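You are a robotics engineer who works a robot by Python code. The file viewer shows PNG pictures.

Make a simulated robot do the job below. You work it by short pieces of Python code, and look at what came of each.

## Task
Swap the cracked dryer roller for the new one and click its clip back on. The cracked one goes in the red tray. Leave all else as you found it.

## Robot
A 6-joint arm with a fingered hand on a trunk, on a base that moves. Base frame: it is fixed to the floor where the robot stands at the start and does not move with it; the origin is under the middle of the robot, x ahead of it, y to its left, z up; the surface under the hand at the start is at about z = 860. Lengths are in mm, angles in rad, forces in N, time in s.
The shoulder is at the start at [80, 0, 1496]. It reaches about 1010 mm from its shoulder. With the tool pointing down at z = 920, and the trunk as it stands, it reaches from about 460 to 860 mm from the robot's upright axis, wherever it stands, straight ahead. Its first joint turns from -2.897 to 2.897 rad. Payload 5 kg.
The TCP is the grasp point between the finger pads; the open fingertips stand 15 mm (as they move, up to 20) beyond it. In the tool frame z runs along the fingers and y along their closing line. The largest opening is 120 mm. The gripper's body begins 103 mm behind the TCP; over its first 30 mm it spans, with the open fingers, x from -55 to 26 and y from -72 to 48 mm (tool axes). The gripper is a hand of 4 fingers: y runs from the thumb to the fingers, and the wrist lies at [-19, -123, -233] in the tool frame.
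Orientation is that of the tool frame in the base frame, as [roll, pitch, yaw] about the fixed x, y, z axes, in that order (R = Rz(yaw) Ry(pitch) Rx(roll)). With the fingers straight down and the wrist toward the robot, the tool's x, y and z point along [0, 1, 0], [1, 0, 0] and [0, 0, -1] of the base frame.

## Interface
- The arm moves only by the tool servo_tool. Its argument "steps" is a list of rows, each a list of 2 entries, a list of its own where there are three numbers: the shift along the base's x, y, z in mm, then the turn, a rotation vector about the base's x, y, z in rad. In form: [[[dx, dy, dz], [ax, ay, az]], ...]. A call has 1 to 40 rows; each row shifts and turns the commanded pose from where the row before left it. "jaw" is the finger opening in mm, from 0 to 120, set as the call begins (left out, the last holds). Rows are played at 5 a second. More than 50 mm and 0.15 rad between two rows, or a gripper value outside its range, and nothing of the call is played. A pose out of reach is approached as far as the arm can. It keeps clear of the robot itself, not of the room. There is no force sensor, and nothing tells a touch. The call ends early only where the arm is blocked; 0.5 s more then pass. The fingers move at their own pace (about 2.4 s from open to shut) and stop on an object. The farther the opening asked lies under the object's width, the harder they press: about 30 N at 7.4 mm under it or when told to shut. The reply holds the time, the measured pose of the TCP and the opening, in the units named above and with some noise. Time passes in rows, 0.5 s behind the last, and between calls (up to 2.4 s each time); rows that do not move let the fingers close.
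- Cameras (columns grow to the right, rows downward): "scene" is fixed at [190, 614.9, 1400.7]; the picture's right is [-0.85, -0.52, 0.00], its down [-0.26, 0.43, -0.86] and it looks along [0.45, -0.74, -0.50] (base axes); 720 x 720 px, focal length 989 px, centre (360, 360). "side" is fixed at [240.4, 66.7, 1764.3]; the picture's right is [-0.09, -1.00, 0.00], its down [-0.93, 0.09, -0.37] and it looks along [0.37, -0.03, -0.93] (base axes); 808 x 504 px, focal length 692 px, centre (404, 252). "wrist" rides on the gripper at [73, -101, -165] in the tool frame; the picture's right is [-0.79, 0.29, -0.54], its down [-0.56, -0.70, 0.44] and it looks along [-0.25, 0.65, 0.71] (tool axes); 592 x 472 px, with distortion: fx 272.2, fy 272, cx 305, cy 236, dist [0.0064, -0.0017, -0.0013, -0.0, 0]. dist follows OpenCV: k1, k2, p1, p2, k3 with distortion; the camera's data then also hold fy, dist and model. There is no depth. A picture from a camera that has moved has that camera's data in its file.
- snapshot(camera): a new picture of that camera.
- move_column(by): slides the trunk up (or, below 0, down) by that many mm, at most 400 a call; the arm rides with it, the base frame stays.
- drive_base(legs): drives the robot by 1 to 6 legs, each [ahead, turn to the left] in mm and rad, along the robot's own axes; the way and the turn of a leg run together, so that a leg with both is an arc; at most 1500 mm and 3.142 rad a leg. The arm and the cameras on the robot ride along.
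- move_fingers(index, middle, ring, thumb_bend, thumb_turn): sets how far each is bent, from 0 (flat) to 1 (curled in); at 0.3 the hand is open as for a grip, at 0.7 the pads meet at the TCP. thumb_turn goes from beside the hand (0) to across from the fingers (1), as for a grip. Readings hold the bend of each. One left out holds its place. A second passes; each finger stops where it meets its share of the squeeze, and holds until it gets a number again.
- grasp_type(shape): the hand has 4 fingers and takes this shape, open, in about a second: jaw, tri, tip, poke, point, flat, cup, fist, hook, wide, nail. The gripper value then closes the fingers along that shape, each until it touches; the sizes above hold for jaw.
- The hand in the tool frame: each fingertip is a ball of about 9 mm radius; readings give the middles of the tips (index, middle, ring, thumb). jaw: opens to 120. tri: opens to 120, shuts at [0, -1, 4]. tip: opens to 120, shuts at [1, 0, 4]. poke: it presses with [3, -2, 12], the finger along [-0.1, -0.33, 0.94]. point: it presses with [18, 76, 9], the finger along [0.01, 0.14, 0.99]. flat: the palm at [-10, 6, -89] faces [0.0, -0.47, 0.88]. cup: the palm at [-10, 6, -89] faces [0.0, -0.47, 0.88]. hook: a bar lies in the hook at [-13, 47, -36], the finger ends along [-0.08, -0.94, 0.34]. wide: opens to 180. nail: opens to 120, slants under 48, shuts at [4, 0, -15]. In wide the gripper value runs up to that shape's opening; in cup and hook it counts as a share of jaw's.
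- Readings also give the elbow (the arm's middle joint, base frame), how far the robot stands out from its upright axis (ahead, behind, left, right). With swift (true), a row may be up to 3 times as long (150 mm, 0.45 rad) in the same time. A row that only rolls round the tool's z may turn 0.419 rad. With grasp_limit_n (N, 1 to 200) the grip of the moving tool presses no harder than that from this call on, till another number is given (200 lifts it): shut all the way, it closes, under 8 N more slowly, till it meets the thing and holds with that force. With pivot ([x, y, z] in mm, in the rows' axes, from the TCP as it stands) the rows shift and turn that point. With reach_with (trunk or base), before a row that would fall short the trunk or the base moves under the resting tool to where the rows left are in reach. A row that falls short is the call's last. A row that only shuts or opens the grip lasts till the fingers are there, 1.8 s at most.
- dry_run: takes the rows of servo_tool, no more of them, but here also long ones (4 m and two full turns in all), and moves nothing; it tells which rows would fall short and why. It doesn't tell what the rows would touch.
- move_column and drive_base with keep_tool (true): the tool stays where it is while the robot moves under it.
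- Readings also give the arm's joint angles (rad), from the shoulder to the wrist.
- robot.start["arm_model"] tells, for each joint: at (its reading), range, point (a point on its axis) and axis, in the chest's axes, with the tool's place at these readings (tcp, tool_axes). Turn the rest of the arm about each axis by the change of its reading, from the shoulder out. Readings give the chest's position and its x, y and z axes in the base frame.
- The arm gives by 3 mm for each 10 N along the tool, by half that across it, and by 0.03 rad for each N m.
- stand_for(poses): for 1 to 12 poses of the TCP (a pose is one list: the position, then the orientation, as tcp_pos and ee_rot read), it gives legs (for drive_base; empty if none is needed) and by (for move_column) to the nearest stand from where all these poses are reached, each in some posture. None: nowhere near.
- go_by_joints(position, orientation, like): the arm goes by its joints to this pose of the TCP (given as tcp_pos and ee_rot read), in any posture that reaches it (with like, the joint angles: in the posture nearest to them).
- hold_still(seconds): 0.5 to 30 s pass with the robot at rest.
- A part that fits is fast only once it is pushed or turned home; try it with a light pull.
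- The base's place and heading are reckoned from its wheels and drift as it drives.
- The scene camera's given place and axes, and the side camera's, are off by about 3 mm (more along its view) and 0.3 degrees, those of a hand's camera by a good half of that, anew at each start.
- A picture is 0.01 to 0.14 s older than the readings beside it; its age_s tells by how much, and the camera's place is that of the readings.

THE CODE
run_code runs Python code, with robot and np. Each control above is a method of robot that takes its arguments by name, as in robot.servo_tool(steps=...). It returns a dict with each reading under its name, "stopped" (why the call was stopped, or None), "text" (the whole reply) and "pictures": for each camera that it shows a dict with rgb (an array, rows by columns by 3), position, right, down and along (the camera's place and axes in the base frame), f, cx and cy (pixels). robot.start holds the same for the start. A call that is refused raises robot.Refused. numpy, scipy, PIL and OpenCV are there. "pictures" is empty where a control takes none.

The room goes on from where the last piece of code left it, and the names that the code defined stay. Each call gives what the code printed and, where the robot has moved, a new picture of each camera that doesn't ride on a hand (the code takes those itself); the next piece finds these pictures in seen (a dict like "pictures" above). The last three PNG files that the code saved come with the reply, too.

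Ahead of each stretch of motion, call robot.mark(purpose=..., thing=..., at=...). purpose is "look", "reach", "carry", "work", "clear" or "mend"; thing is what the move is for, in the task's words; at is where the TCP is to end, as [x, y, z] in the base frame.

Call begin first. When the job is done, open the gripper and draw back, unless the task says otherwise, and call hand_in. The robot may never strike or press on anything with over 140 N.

Request:
begin()

```text
The code runs in /workdir/runs/start0.
time: 0.0
tcp_pos: [576.6, -151.2, 1068.1]
ee_rot: [3.14, 0.0, 1.572]
width: 119.5
shape: jaw
bend: [0.3, 0.3, 0.3, 0.3, 0.97]
fingertips: [[8.5, 68.5, 3.8], [-14.3, 69.3, 5.0], [-35.9, 69.7, -0.2], [0.3, -69.2, 1.9]]
joint angles: [0.429, 0.223, 0.0, 2.061, 0.255, -1.679, -0.321]
elbow: [195.8, -53.1, 1107.9]
trunk travel left (down, up): [-775.0, 65.0]
robot x, y, heading: [0.2, 0.7, -0.005]
stands out: [668.0, 296.0, 338.0, 338.0]
chest position: [0.2, -0.2, 1496.4]
chest axes: [[1.0, 0.0, -0.0001], [0.0, 1.0, 0.0001], [0.0001, -0.0001, 1.0]]
at 0 s; pictures: scene, side
```

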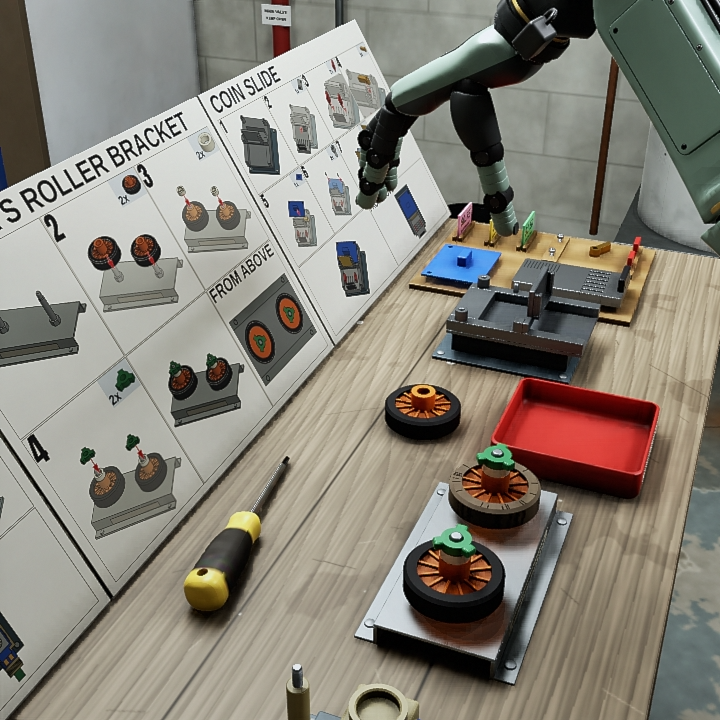

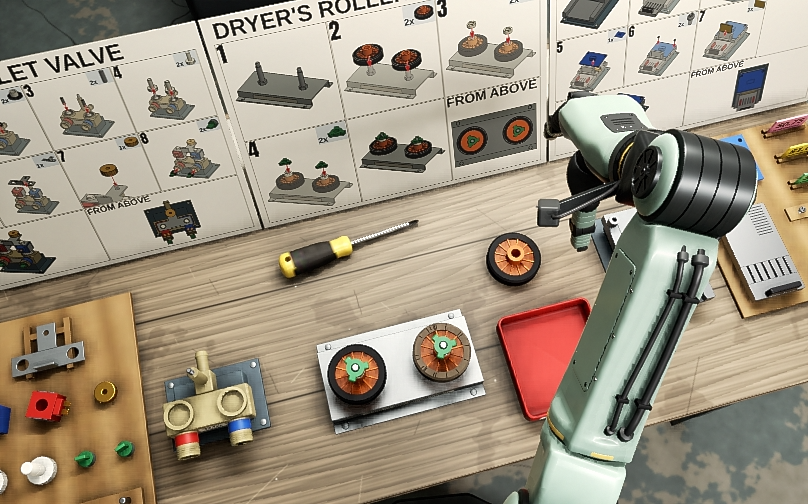

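```python
from PIL import Image
import cv2
print(robot.start.keys())
print(robot.start['arm_model'])
P=robot.start['pictures']
for k,v in P.items():
    print(k,{a:b for a,b in v.items() if a!='rgb'})
def crop(p,box,s,name):
    im=Image.fromarray(p['rgb'] if isinstance(p,dict) else p).crop(box)
    im=im.resize((int(im.width*s),int(im.height*s)),Image.LANCZOS); im.save(name)
crop(P['scene'],(340,360,620,700),3.5,'a.png')
crop(P['scene'],(0,100,340,560),2.6,'b.png')
crop(P['side'],(300,210,610,450),4,'c.png')
```

```text
dict_keys(['stopped', 'text', 'time', 'tcp_pos', 'ee_rot', 'width', 'shape', 'bend', 'fingertips', 'joint angles', 'elbow', 'trunk travel left (down, up)', 'robot x, y, heading', 'stands out', 'chest position', 'chest axes', 'pictures', 'arm_model'])
{'at': [0.42865, 0.22323, 0.0, 2.06088, 0.25429, -1.67953, -0.32149], 'range': [[-2.86234, 2.86234], [-1.15192, 2.16421], [0.0, 0.0], [0.03491, 2.56563], [-2.86234, 2.86234], [-2.00713, 2.00713], [-3.00197, 3.00197]], 'point': [[79.9, 0.1, 105.1], [79.9, 0.1, 0.1], [104.5, -11.2, -119.0], [196.2, -53.1, -388.4], [294.0, -97.8, -346.5], [453.0, -170.5, -195.2], [495.1, -170.5, -251.1]], 'axis': [[0.0001, -0.0001, -1.0], [-0.4157, -0.9095, 0.0], [0.0, 0.0, 0.0], [-0.4157, -0.9095, 0.0], [0.6878, -0.3143, 0.6544], [-0.2527, -0.9487, -0.1902], [0.6019, -0.0002, -0.7985]], 'slides': [False, False, False, False, False, False, False], 'tcp': [576.0, -151.1, -428.2], 'tool_axes': [[0.0003, 1.0, 0.0], [1.0, -0.0003, 0.0002], [0.0002, 0.0, -1.0]]}
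scene {'position': array([ 190. ,  614.9, 1400.7]), 'right': array([-0.8536, -0.521 ,  0.    ]), 'down': array([-0.2617,  0.4288, -0.8647]), 'along': array([ 0.4505, -0.7381, -0.5023]), 'f': 989.1, 'cx': 360.0, 'cy': 360.0, 'age_s': 0.085}
wrist {'position': array([ 474.8,  -79. , 1233.2]), 'right': array([ 0.2873, -0.7889,  0.5433]), 'down': array([-0.6996, -0.5602, -0.4437]), 'along': array([ 0.6543, -0.2526, -0.7128]), 'f': 272.2, 'cx': 305.0, 'cy': 236.0, 'fy': 272.0, 'dist': array([ 0.0064, -0.0017, -0.0013, -0.    ,  0.    ]), 'model': 'radial', 'age_s': 0.039}
side {'position': array([ 240.4,   66.7, 1764.3]), 'right': array([-0.0915, -0.9958,  0.    ]), 'down': array([-0.9255,  0.085 , -0.3692]), 'along': array([ 0.3677, -0.0338, -0.9293]), 'f': 692.4, 'cx': 404.0, 'cy': 252.0, 'age_s': 0.076}
at 0 s; pictures: a.png, b.png, c.png
```

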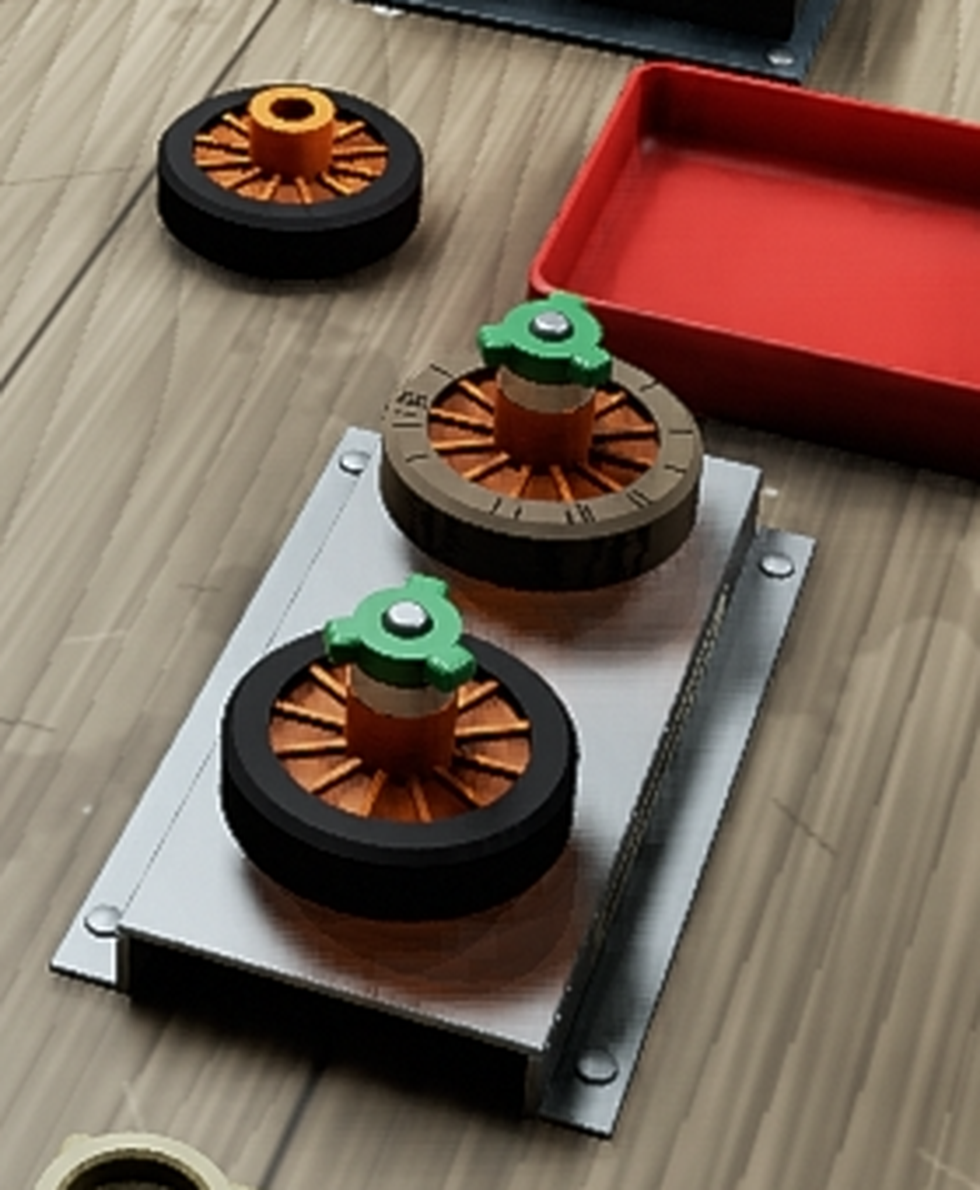

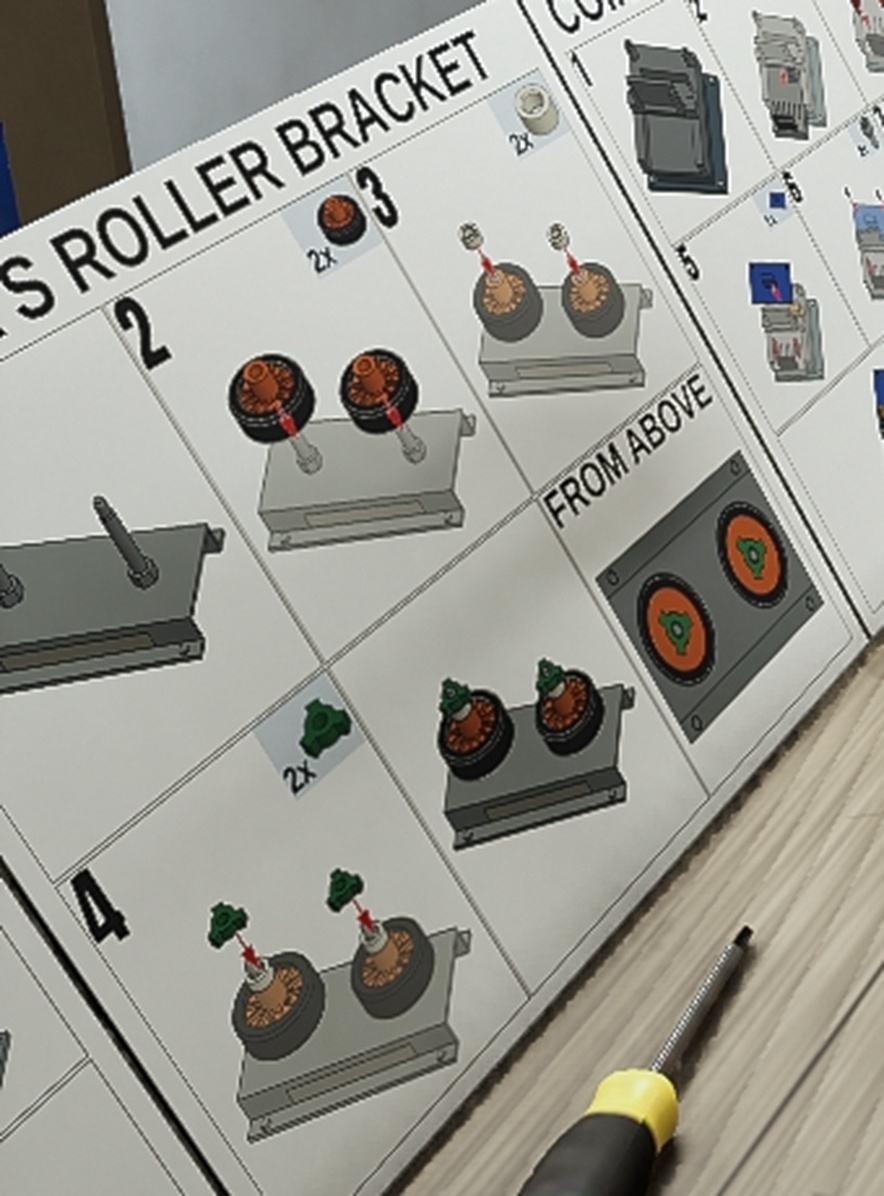

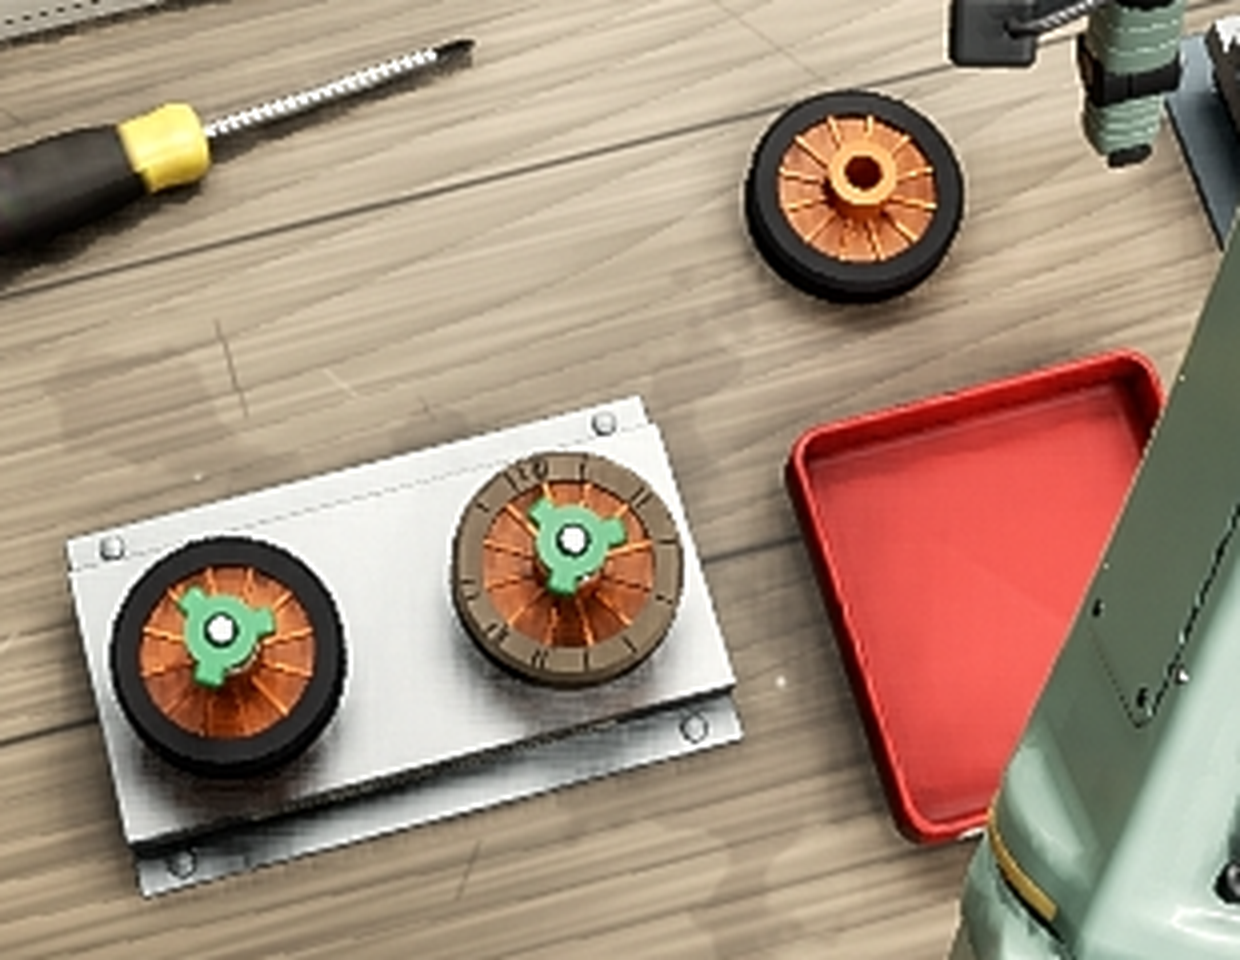

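```python
def snap(c,n=1):
    ps=[robot.snapshot(camera=c)['pictures'][c] for i in range(n)]
    p=dict(ps[-1]); p['rgb']=np.clip(np.mean([q['rgb'].astype(float) for q in ps],0)+.5,0,255).astype(np.uint8)
    return p
S0=snap('scene',6); D0=snap('side',6); W0=snap('wrist',4)
crop(W0,(0,0,592,472),2,'a.png')
crop(D0,(200,0,560,240),3.5,'b.png')
crop(S0,(435,430,555,540),9,'c.png')
```

```text
at 0 s; pictures: a.png, b.png, c.png
```

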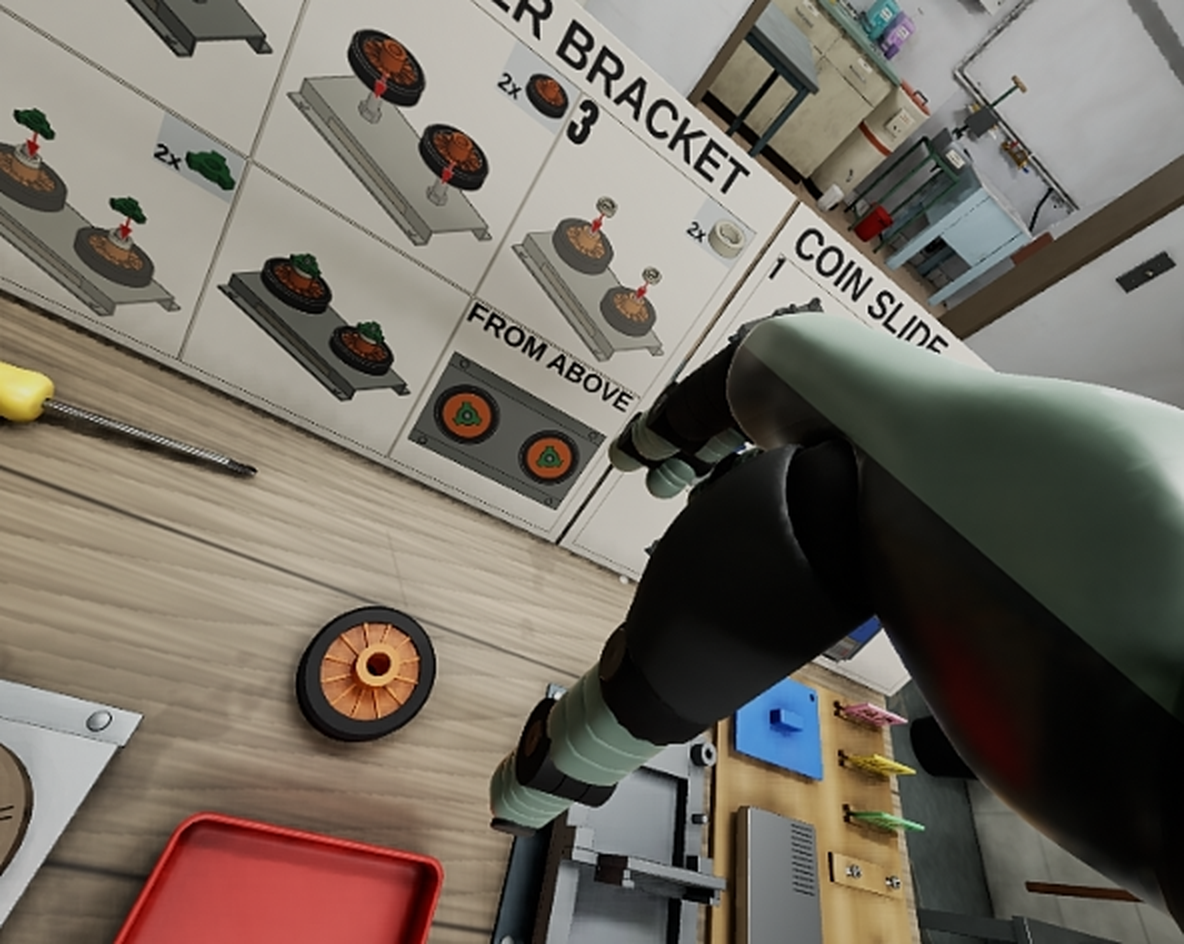

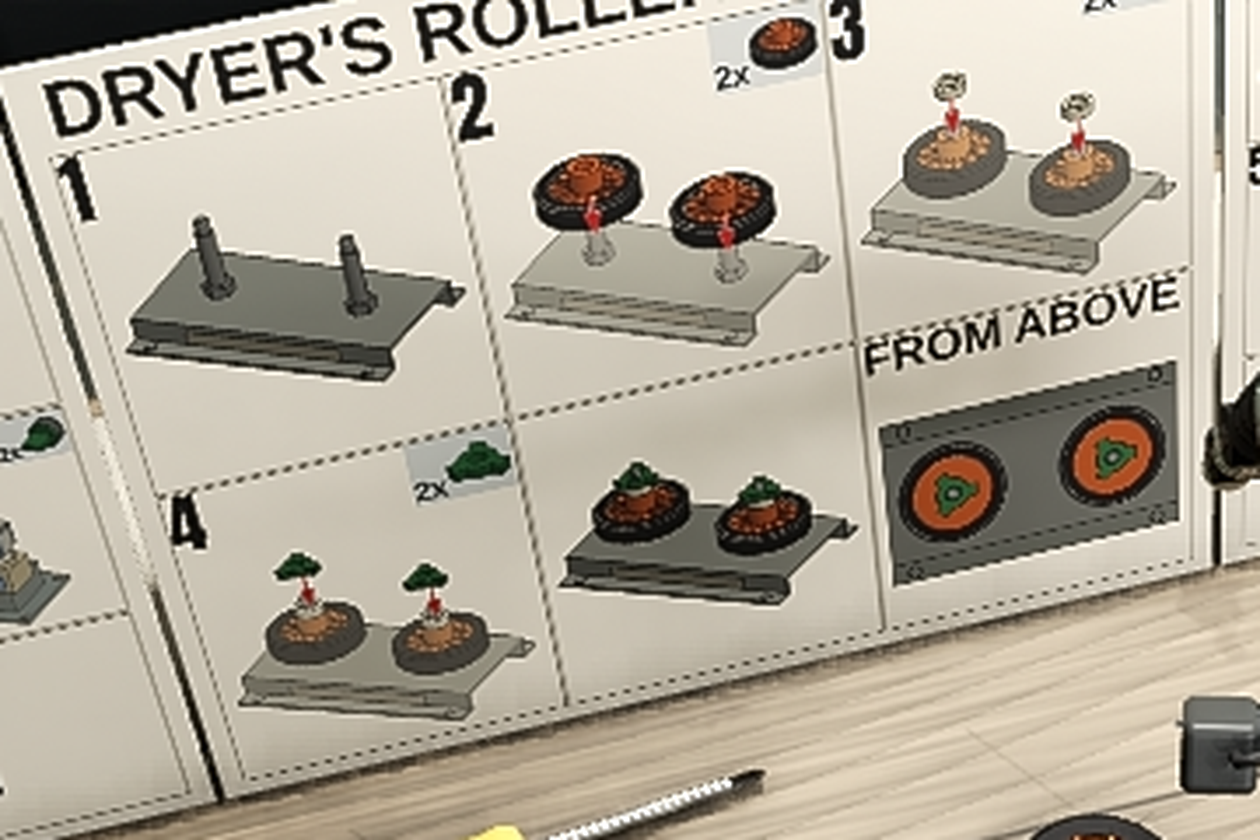

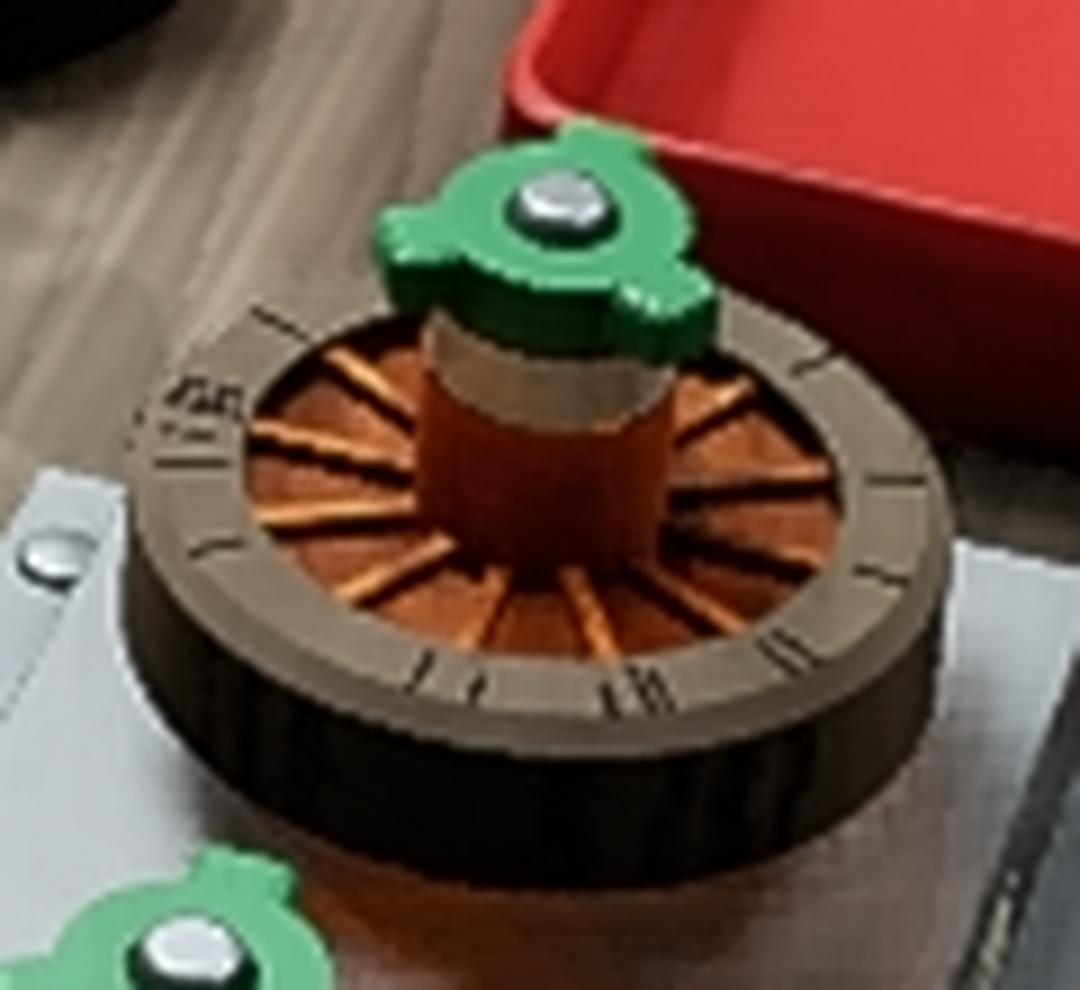

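```python
from scipy.spatial.transform import Rotation as Rot
from scipy.optimize import least_squares
from PIL import ImageDraw
np.set_printoptions(precision=2,suppress=True,linewidth=160)
def ray(p,uv):
    if 'dist' in p:
        K=np.array([[p['f'],0,p['cx']],[0,p['fy'],p['cy']],[0,0,1]])
        x,y=cv2.undistortPoints(np.array([[uv]],float),K,np.array(p['dist']))[0,0]
    else: x,y=(uv[0]-p['cx'])/p['f'],(uv[1]-p['cy'])/p['f']
    d=x*p['right']+y*p['down']+p['along']; return np.array(p['position']),d/np.linalg.norm(d)
def proj(p,X):
    X=np.atleast_2d(np.array(X,float))-p['position']
    c=np.c_[X@p['right'],X@p['down'],X@p['along']]
    if 'dist' in p:
        K=np.array([[p['f'],0,p['cx']],[0,p['fy'],p['cy']],[0,0,1]])
        return cv2.projectPoints(c,np.zeros(3),np.zeros(3),K,np.array(p['dist']))[0][:,0]
    return np.c_[p['cx']+p['f']*c[:,0]/c[:,2],p['cy']+p['f']*c[:,1]/c[:,2]]
def onz(p,uv,z):
    o,d=ray(p,uv); return o+d*(z-o[2])/d[2]
def tri(*obs):
    A=np.zeros((3,3));b=np.zeros(3);rs=[ray(p,uv) for p,uv in obs]
    for o,d in rs:
        M=np.eye(3)-np.outer(d,d);A+=M;b+=M@o
    X=np.linalg.solve(A,b)
    return X,[round(float(np.linalg.norm(np.cross(X-o,d))),2) for o,d in rs]
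def circ(c,r,n=72):
    t=np.linspace(0,2*np.pi,n); return np.array(c)+r*np.c_[np.cos(t),np.sin(t),0*t]
def view(p,box,s,name,curves=(),pts=(),gam=1):
    a=p['rgb']
    if gam!=1: a=(255*(a/255.)**gam).astype(np.uint8)
    im=Image.fromarray(a).crop(box); im=im.resize((int(im.width*s),int(im.height*s)),Image.BICUBIC)
    d=ImageDraw.Draw(im)
    for c in curves:
        q=(proj(p,c)-box[:2])*s; d.line([tuple(x) for x in q],fill=(0,255,255),width=1)
    for c in pts:
        q=((proj(p,c)-box[:2])*s)[0]; d.line([q[0]-6,q[1],q[0]+6,q[1]],fill=(255,0,255)); d.line([q[0],q[1]-6,q[0],q[1]+6],fill=(255,0,255))
    if name: im.save(name)
    return im
print('axle cracked',tri((S0,(435+563/9,430+196/9)),(D0,(300+573/4,210+539/4))))
print('axle good',tri((S0,(340+407/3.5,360+615/3.5)),(D0,(300+220/4,210+628/4))))
print('new hub',tri((S0,(340+292/3.5,360+107/3.5)),(D0,(300+863/4,210+173/4)),(W0,(378/2,664/2))))
print('new hub',tri((S0,(340+292/3.5,360+107/3.5)),(D0,(300+863/4,210+173/4))))
for a,b in [((353,460),(603,423)),((777,564),(694,727)),((596,1066),(181,862)),((103,918),(112,547))]:
    print('rivet',tri((S0,(340+a[0]/3.5,360+a[1]/3.5)),(D0,(300+b[0]/4,210+b[1]/4))))
for a,b in [((757,466),(735,686)),((545,1048),(128,843)),((120,928),(72,572))]:
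    print('plate',tri((S0,(340+a[0]/3.5,360+a[1]/3.5)),(D0,(300+b[0]/4,210+b[1]/4))))
view(D0,(405,315,480,390),13,'a.png')
view(S0,(375,372,475,452),10,'b.png',gam=.7)
view(W0,(140,295,230,380),11,'c.png',gam=.8)
```

```text
axle cracked (array([439.05,  -0.74, 935.58]), [3.31, 3.31])
axle good (array([421.64, 108.44, 934.62]), [3.41, 3.41])
new hub (array([ 565.28, -115.05,  892.16]), [2.17, 4.25, 2.18])
new hub (array([ 567.19, -116.51,  890.73]), [3.08, 3.08])
rivet (array([497.39, -21.63, 857.98]), [2.95, 2.95])
rivet (array([391.42, -39.25, 857.58]), [4.1, 4.1])
rivet (array([364.05, 129.93, 856.57]), [3.9, 3.9])
rivet (array([470.37, 146.71, 856.37]), [2.7, 2.7])
plate (array([401.87, -51.92, 874.35]), [2.61, 2.61])
plate (array([369.44, 145.13, 872.51]), [3.66, 3.66])
plate (array([459.38, 158.92, 869.86]), [3.06, 3.06])
at 0 s; pictures: a.png, b.png, c.png
```

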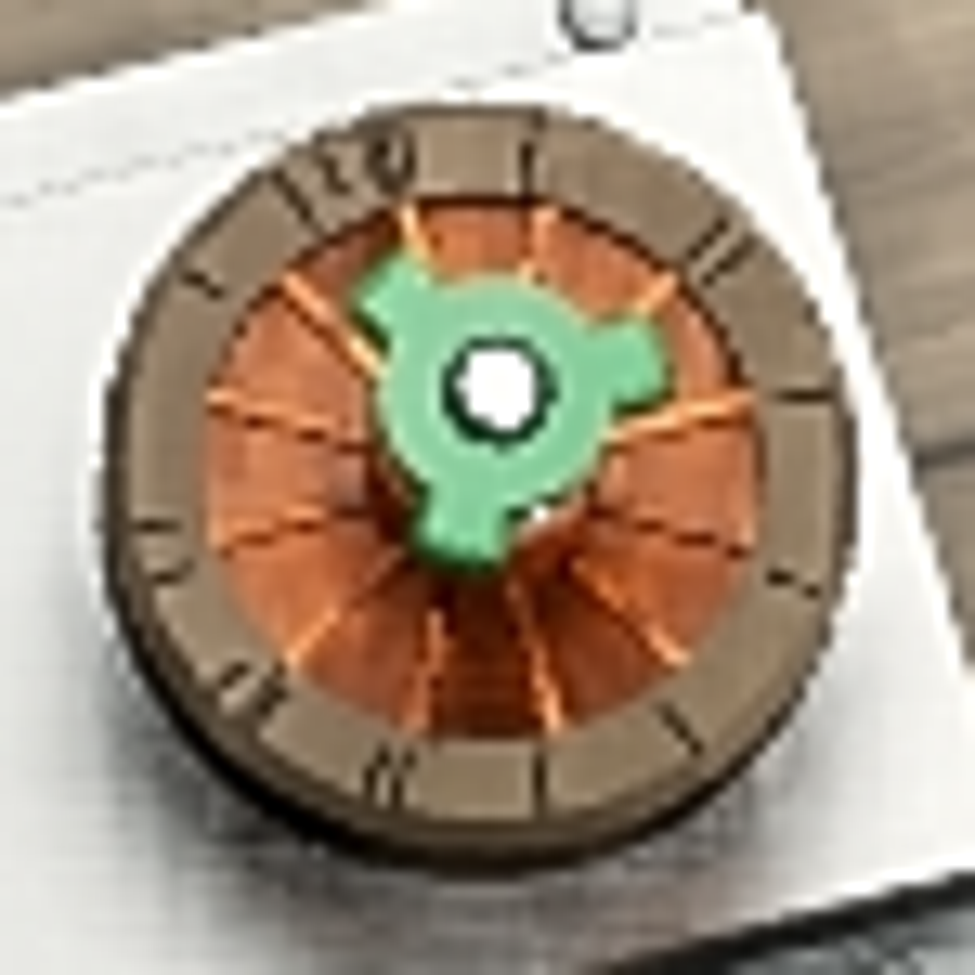

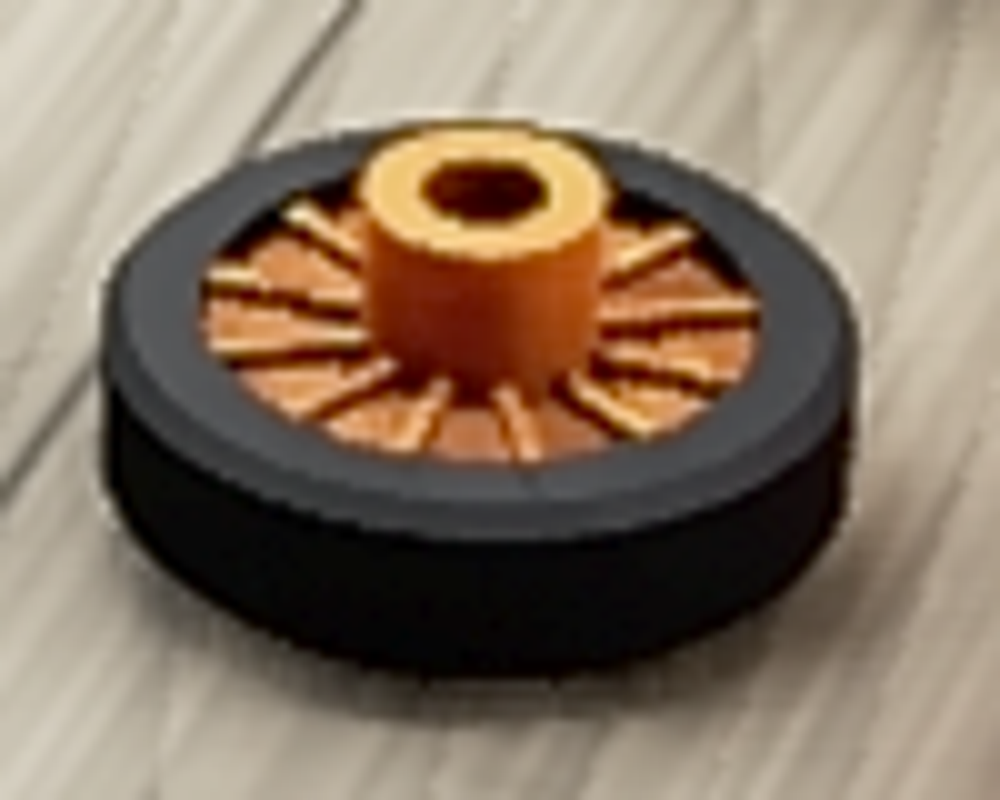

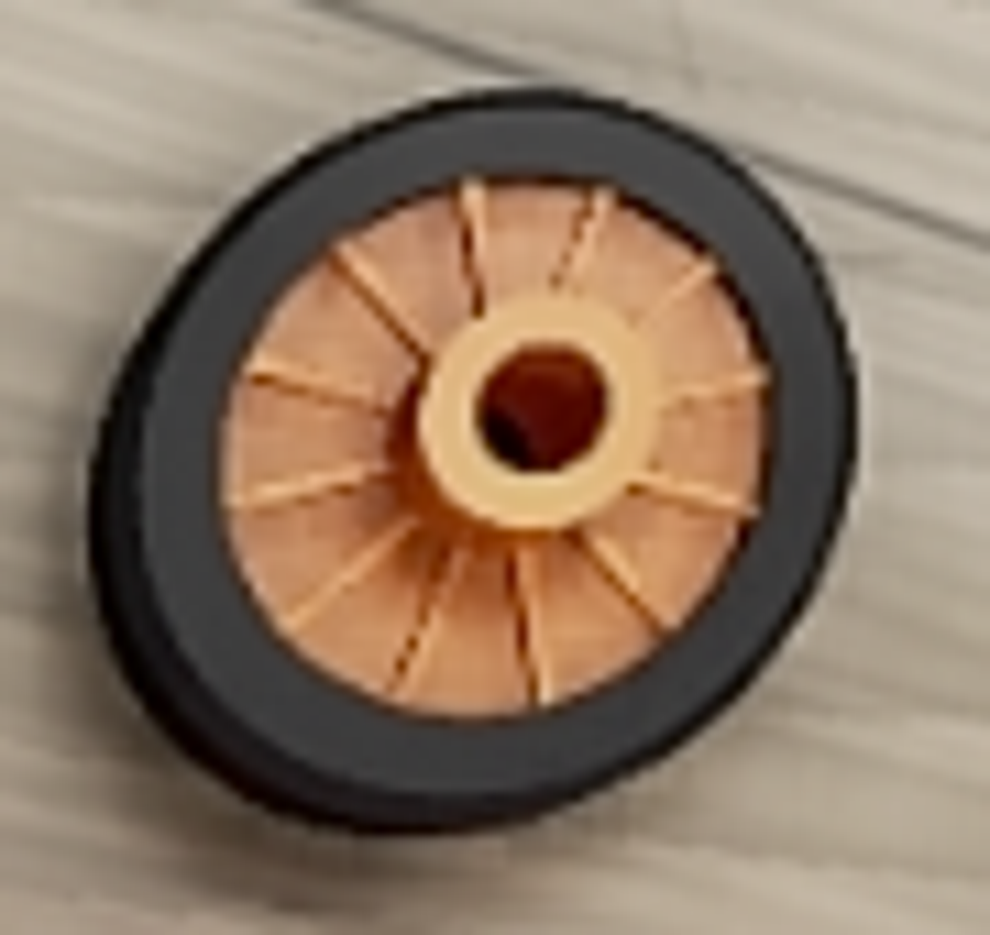

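```python
def Rm(e): return Rot.from_euler('xyz',e).as_matrix()
def Ryaw(a): # tool down, closing line (tool y) at angle a from base x
    a=np.radians(a); y=np.array([np.cos(a),np.sin(a),0]); z=np.array([0,0,-1.]); return np.c_[np.cross(y,z),y,z]
st=robot.start
c=onz(D0,(405+497/13,315+393/13),933)
for uv in [(662,355),(378,277),(457,556)]:
    q=onz(D0,(405+uv[0]/13,315+uv[1]/13),933)-c; print(q,np.linalg.norm(q),np.degrees(np.arctan2(q[1],q[0])))
T0=np.array(st['tcp_pos']);R0=Rm(st['ee_rot'])
tips=T0+np.array(st['fingertips'])@R0.T
view(S0,(340,110,540,260),6,'a.png',pts=tips,gam=.7)
view(D0,(520,80,680,270),5,'b.png',pts=tips,gam=.7)
view(W0,(220,180,420,440),4,'c.png',pts=tips,gam=.7)
for a in [-80,-60,-40,-20,0,20,40,60]:
    rv=Rot.from_matrix(Ryaw(a)@R0.T).as_rotvec()
    r=robot.dry_run(steps=[[list(np.array([439,0,990])-T0),list(rv)],[[0,0,-100],[0,0,0]]])
    print(a,r['text'])
```

```text
[  2.22 -15.94   0.  ] 16.090021378540893 -82.0745579186858
[12.2   9.97  0.  ] 15.75350751499377 39.27131976928892
[-15.16   5.48   0.  ] 16.122894448209905 160.1152465147848
-80 would fall short: row 1 (row 1: joint 5 at its end (1 is at the shoulder); short by 15.0 mm and 0.105 rad; another posture of the arm reaches the last pose; with reach_with the robot looks for a place from which the rows are in reach)
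fingertips at the last pose, as now bent (base frame): [[458.0, -66.0, 885.0], [437.0, -70.0, 884.0], [415.0, -74.0, 889.0], [427.0, 68.0, 888.0]]
-60 every row is in reach
fingertips at the last pose, as now bent (base frame): [[479.0, -55.0, 885.0], [461.0, -67.0, 884.0], [442.0, -78.0, 889.0], [404.0, 60.0, 888.0]]
-40 would fall short: row 2 (row 2: the arm would meet the robot's body; short by 23.0 mm and 0.0 rad; the last pose is in reach with the trunk moved by -50.0 mm; with reach_with the robot looks for a place from which the rows are in reach)
fingertips at the last pose, as now bent (base frame): [[496.0, -38.0, 885.0], [482.0, -55.0, 884.0], [468.0, -72.0, 889.0], [386.0, 45.0, 888.0]]
-20 would fall short: row 2 (row 2: the arm would meet the robot's body; short by 95.0 mm and 0.0 rad; the last pose is in reach with the trunk moved by -100.0 mm; with reach_with the robot looks for a place from which the rows are in reach)
fingertips at the last pose, as now bent (base frame): [[505.0, -16.0, 885.0], [498.0, -37.0, 884.0], [491.0, -57.0, 889.0], [374.0, 24.0, 888.0]]
0 would fall short: row 2 (row 2: the arm would meet the robot's body; short by 96.0 mm and 0.0 rad; the last pose is in reach with the trunk moved by -100.0 mm; with reach_with the robot looks for a place from which the rows are in reach)
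fingertips at the last pose, as now bent (base frame): [[506.0, 8.0, 885.0], [507.0, -14.0, 884.0], [507.0, -36.0, 889.0], [369.0, 0.0, 888.0]]
20 would fall short: row 2 (row 2: the arm would meet the robot's body; short by 42.0 mm and 0.0 rad; the last pose is in reach with the trunk moved by -50.0 mm; with reach_with the robot looks for a place from which the rows are in reach)
fingertips at the last pose, as now bent (base frame): [[500.0, 31.0, 885.0], [508.0, 10.0, 884.0], [516.0, -10.0, 889.0], [374.0, -23.0, 888.0]]
40 every row is in reach
fingertips at the last pose, as now bent (base frame): [[485.0, 50.0, 885.0], [500.0, 34.0, 884.0], [514.0, 17.0, 889.0], [386.0, -44.0, 888.0]]
60 every row is in reach
fingertips at the last pose, as now bent (base frame): [[466.0, 63.0, 885.0], [485.0, 53.0, 884.0], [504.0, 42.0, 889.0], [404.0, -60.0, 888.0]]
at 0 s; pictures: scene, side, a.png, b.png, c.png
```

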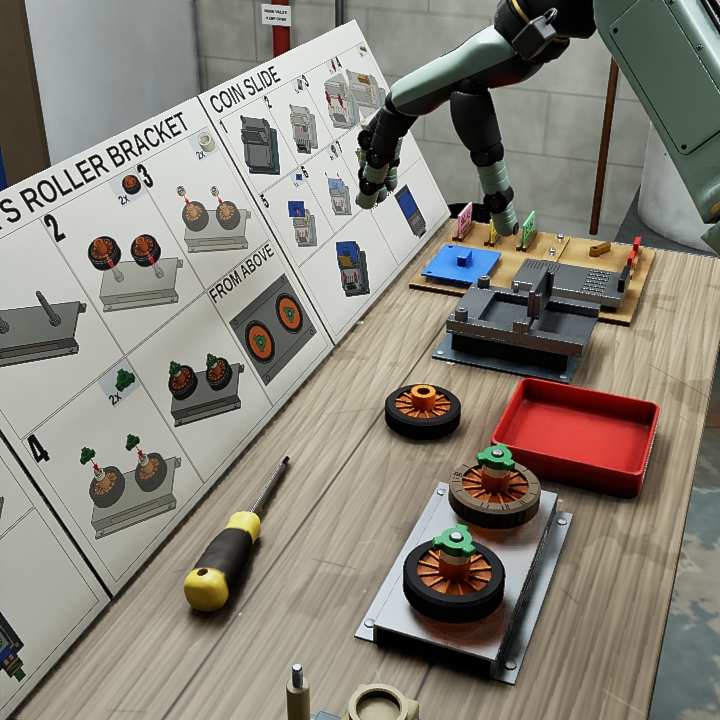

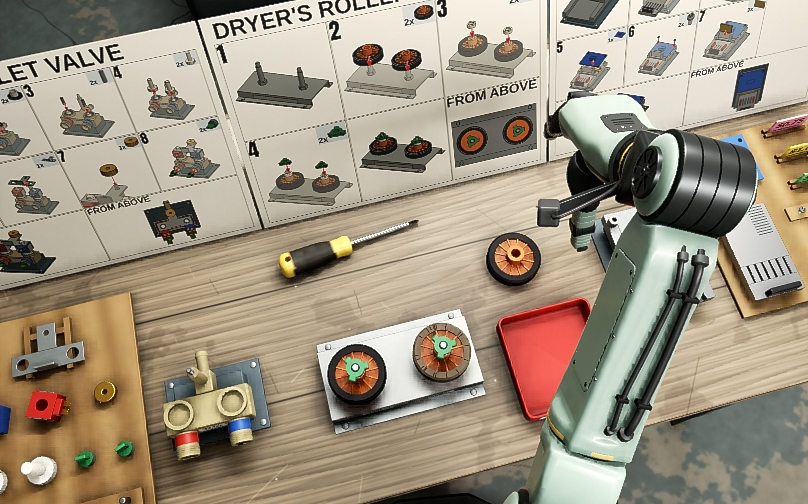

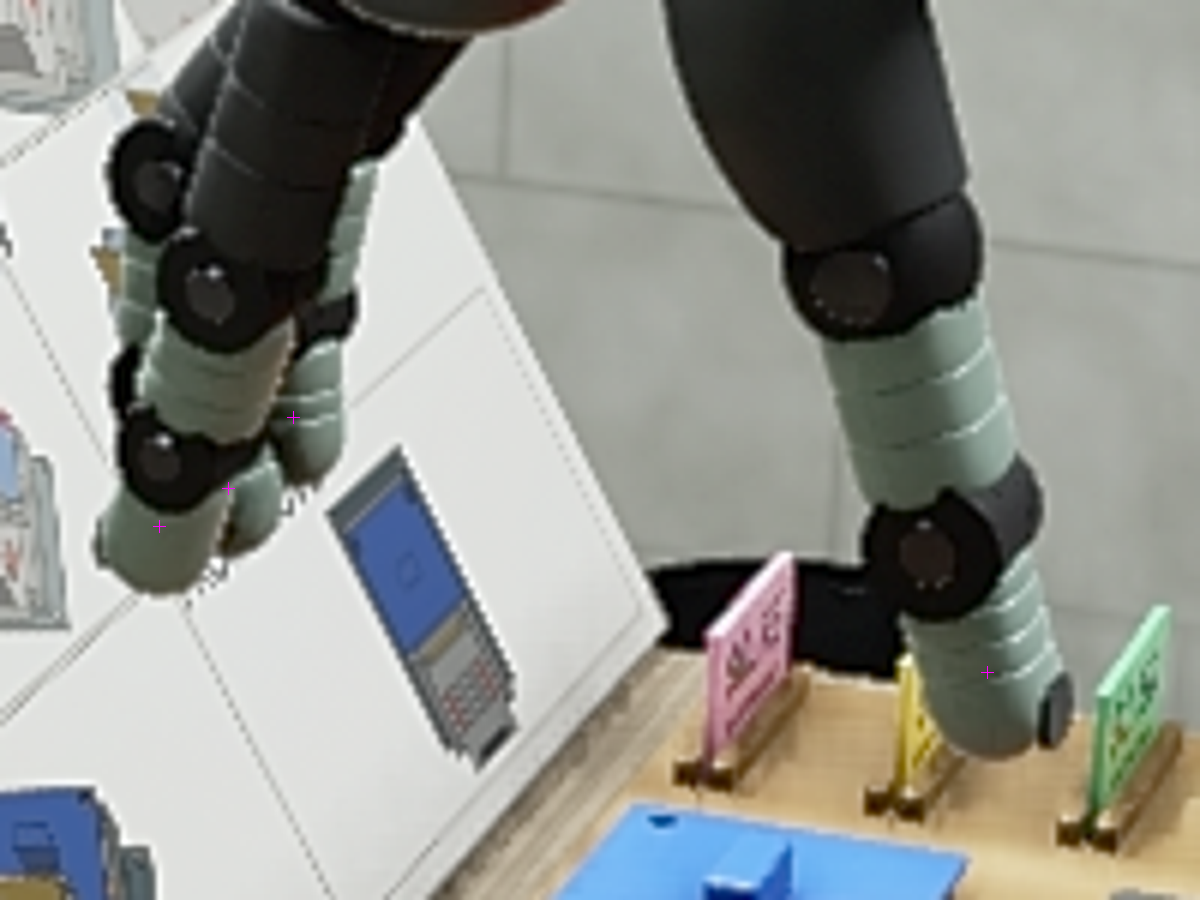

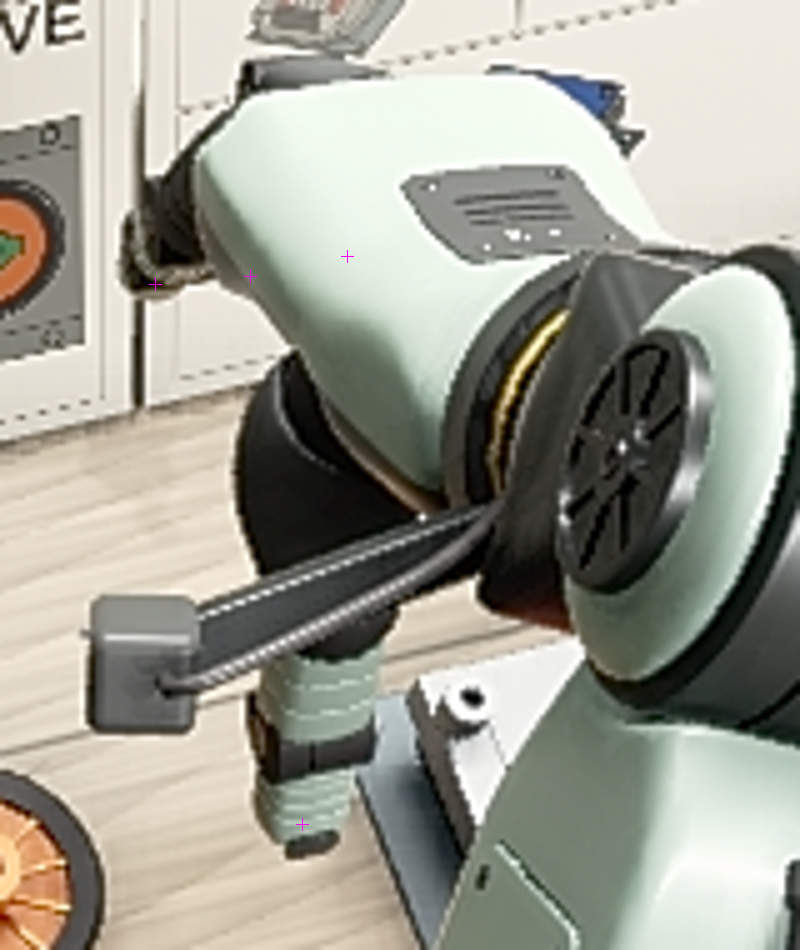

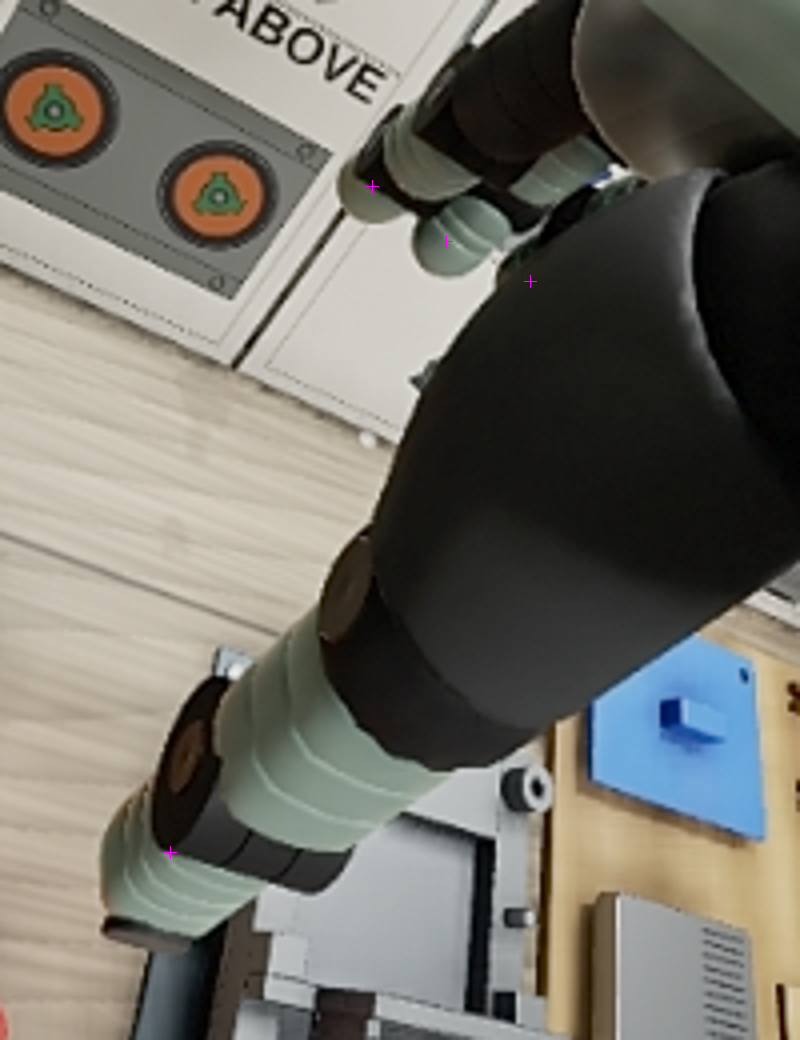

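```python
rs=[robot.snapshot(camera='wrist') for i in range(5)]
print(rs[0].keys()); 
for r in rs: print(r.get('tcp_pos'),r.get('ee_rot'),r.get('fingertips'),r['pictures']['wrist']['position'],r['pictures']['wrist']['along'].tolist())
# sizes in the scene camera alone
A=onz(S0,(435+563/9,430+196/9),936); print(A)
def stack(c,L): return [circ([c[0],c[1],z],r) for r,z in L]
view(S0,(435,430,555,540),9,'a.png',curves=stack(A,[(3.5,936),(5,934),(12,933.5),(12,926),(11.5,917),(11.5,902),(27,903),(36.5,901),(36.5,885)]),gam=.7)
N=onz(S0,(375+484/10,372+189/10),891); print(N)
view(S0,(375,372,475,452),10,'b.png',curves=stack(N,[(6,891),(11.5,891),(27,877),(36.5,875),(36.5,859)]),gam=.6)
for a,b in [((643,66),(1140,348)),((532,282),(790,440))]:
    print('tray',tri((S0,(340+a[0]/3.5,360+a[1]/3.5)),(D0,(300+b[0]/4,210+b[1]/4))))
for uv in [(523,378),(661,403),(640,478),(491,440)]: print(onz(S0,uv,885))
for uv in [(289,458),(205,590)]: print('driver',onz(S0,uv,872))
for uv in [(110,597),(333,347)]: print('board foot',onz(S0,uv,857))
for uv in [(715,470),(650,715)]: print('edge',onz(S0,uv,857))
for pos in [(439,0,885),(420,-165,872),(565,-115,872),(535,0,872)]:
  for a in [20,39,50]:
    rv=Rot.from_matrix(Ryaw(a)@R0.T).as_rotvec()
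    r=robot.dry_run(steps=[[list(np.array([pos[0],pos[1],990])-T0),list(rv)],[[0,0,pos[2]-990],[0,0,0]]])
    print(pos,a,r['text'].split('\n')[0])
```

```text
dict_keys(['stopped', 'text', 'taken', 'pictures'])
None None None [ 474.8  -79.  1233.2] [0.6543, -0.2526, -0.7128]
None None None [ 474.8  -79.  1233.2] [0.6543, -0.2526, -0.7128]
None None None [ 474.8  -79.  1233.2] [0.6543, -0.2526, -0.7128]
None None None [ 474.8  -79.  1233.2] [0.6543, -0.2526, -0.7128]
None None None [ 474.8  -79.  1233.2] [0.6543, -0.2526, -0.7128]
[435.3    0.04 936.  ]
[ 563.25 -115.11  891.  ]
tray (array([ 498.46, -200.88,  882.49]), [4.24, 4.24])
tray (array([477.13, -79.41, 886.29]), [3.7, 3.7])
[ 493.69 -197.57  885.  ]
[ 361.32 -223.77  885.  ]
[341.3  -95.83 885.  ]
[475.03 -81.2  885.  ]
driver [626.87  23.04 872.  ]
driver [583.43 196.42 872.  ]
board foot [652.51 228.93 857.  ]
board foot [ 718.53 -193.02  857.  ]
edge [ 294.5  -182.21  857.  ]
edge [261.12 121.85 857.  ]
(439, 0, 885) 20 would fall short: row 2 (row 2: the arm would meet the robot's body; short by 48.0 mm and 0.0 rad; the last pose is in reach with the trunk moved by -50.0 mm; with reach_with the robot looks for a place from which the rows are in reach)
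(439, 0, 885) 39 every row is in reach
(439, 0, 885) 50 every row is in reach
(420, -165, 872) 20 every row is in reach
(420, -165, 872) 39 every row is in reach
(420, -165, 872) 50 every row is in reach
(565, -115, 872) 20 every row is in reach
(565, -115, 872) 39 every row is in reach
(565, -115, 872) 50 every row is in reach
(535, 0, 872) 20 every row is in reach
(535, 0, 872) 39 every row is in reach
(535, 0, 872) 50 every row is in reach
at 0 s; pictures: scene, side, a.png, b.png
```

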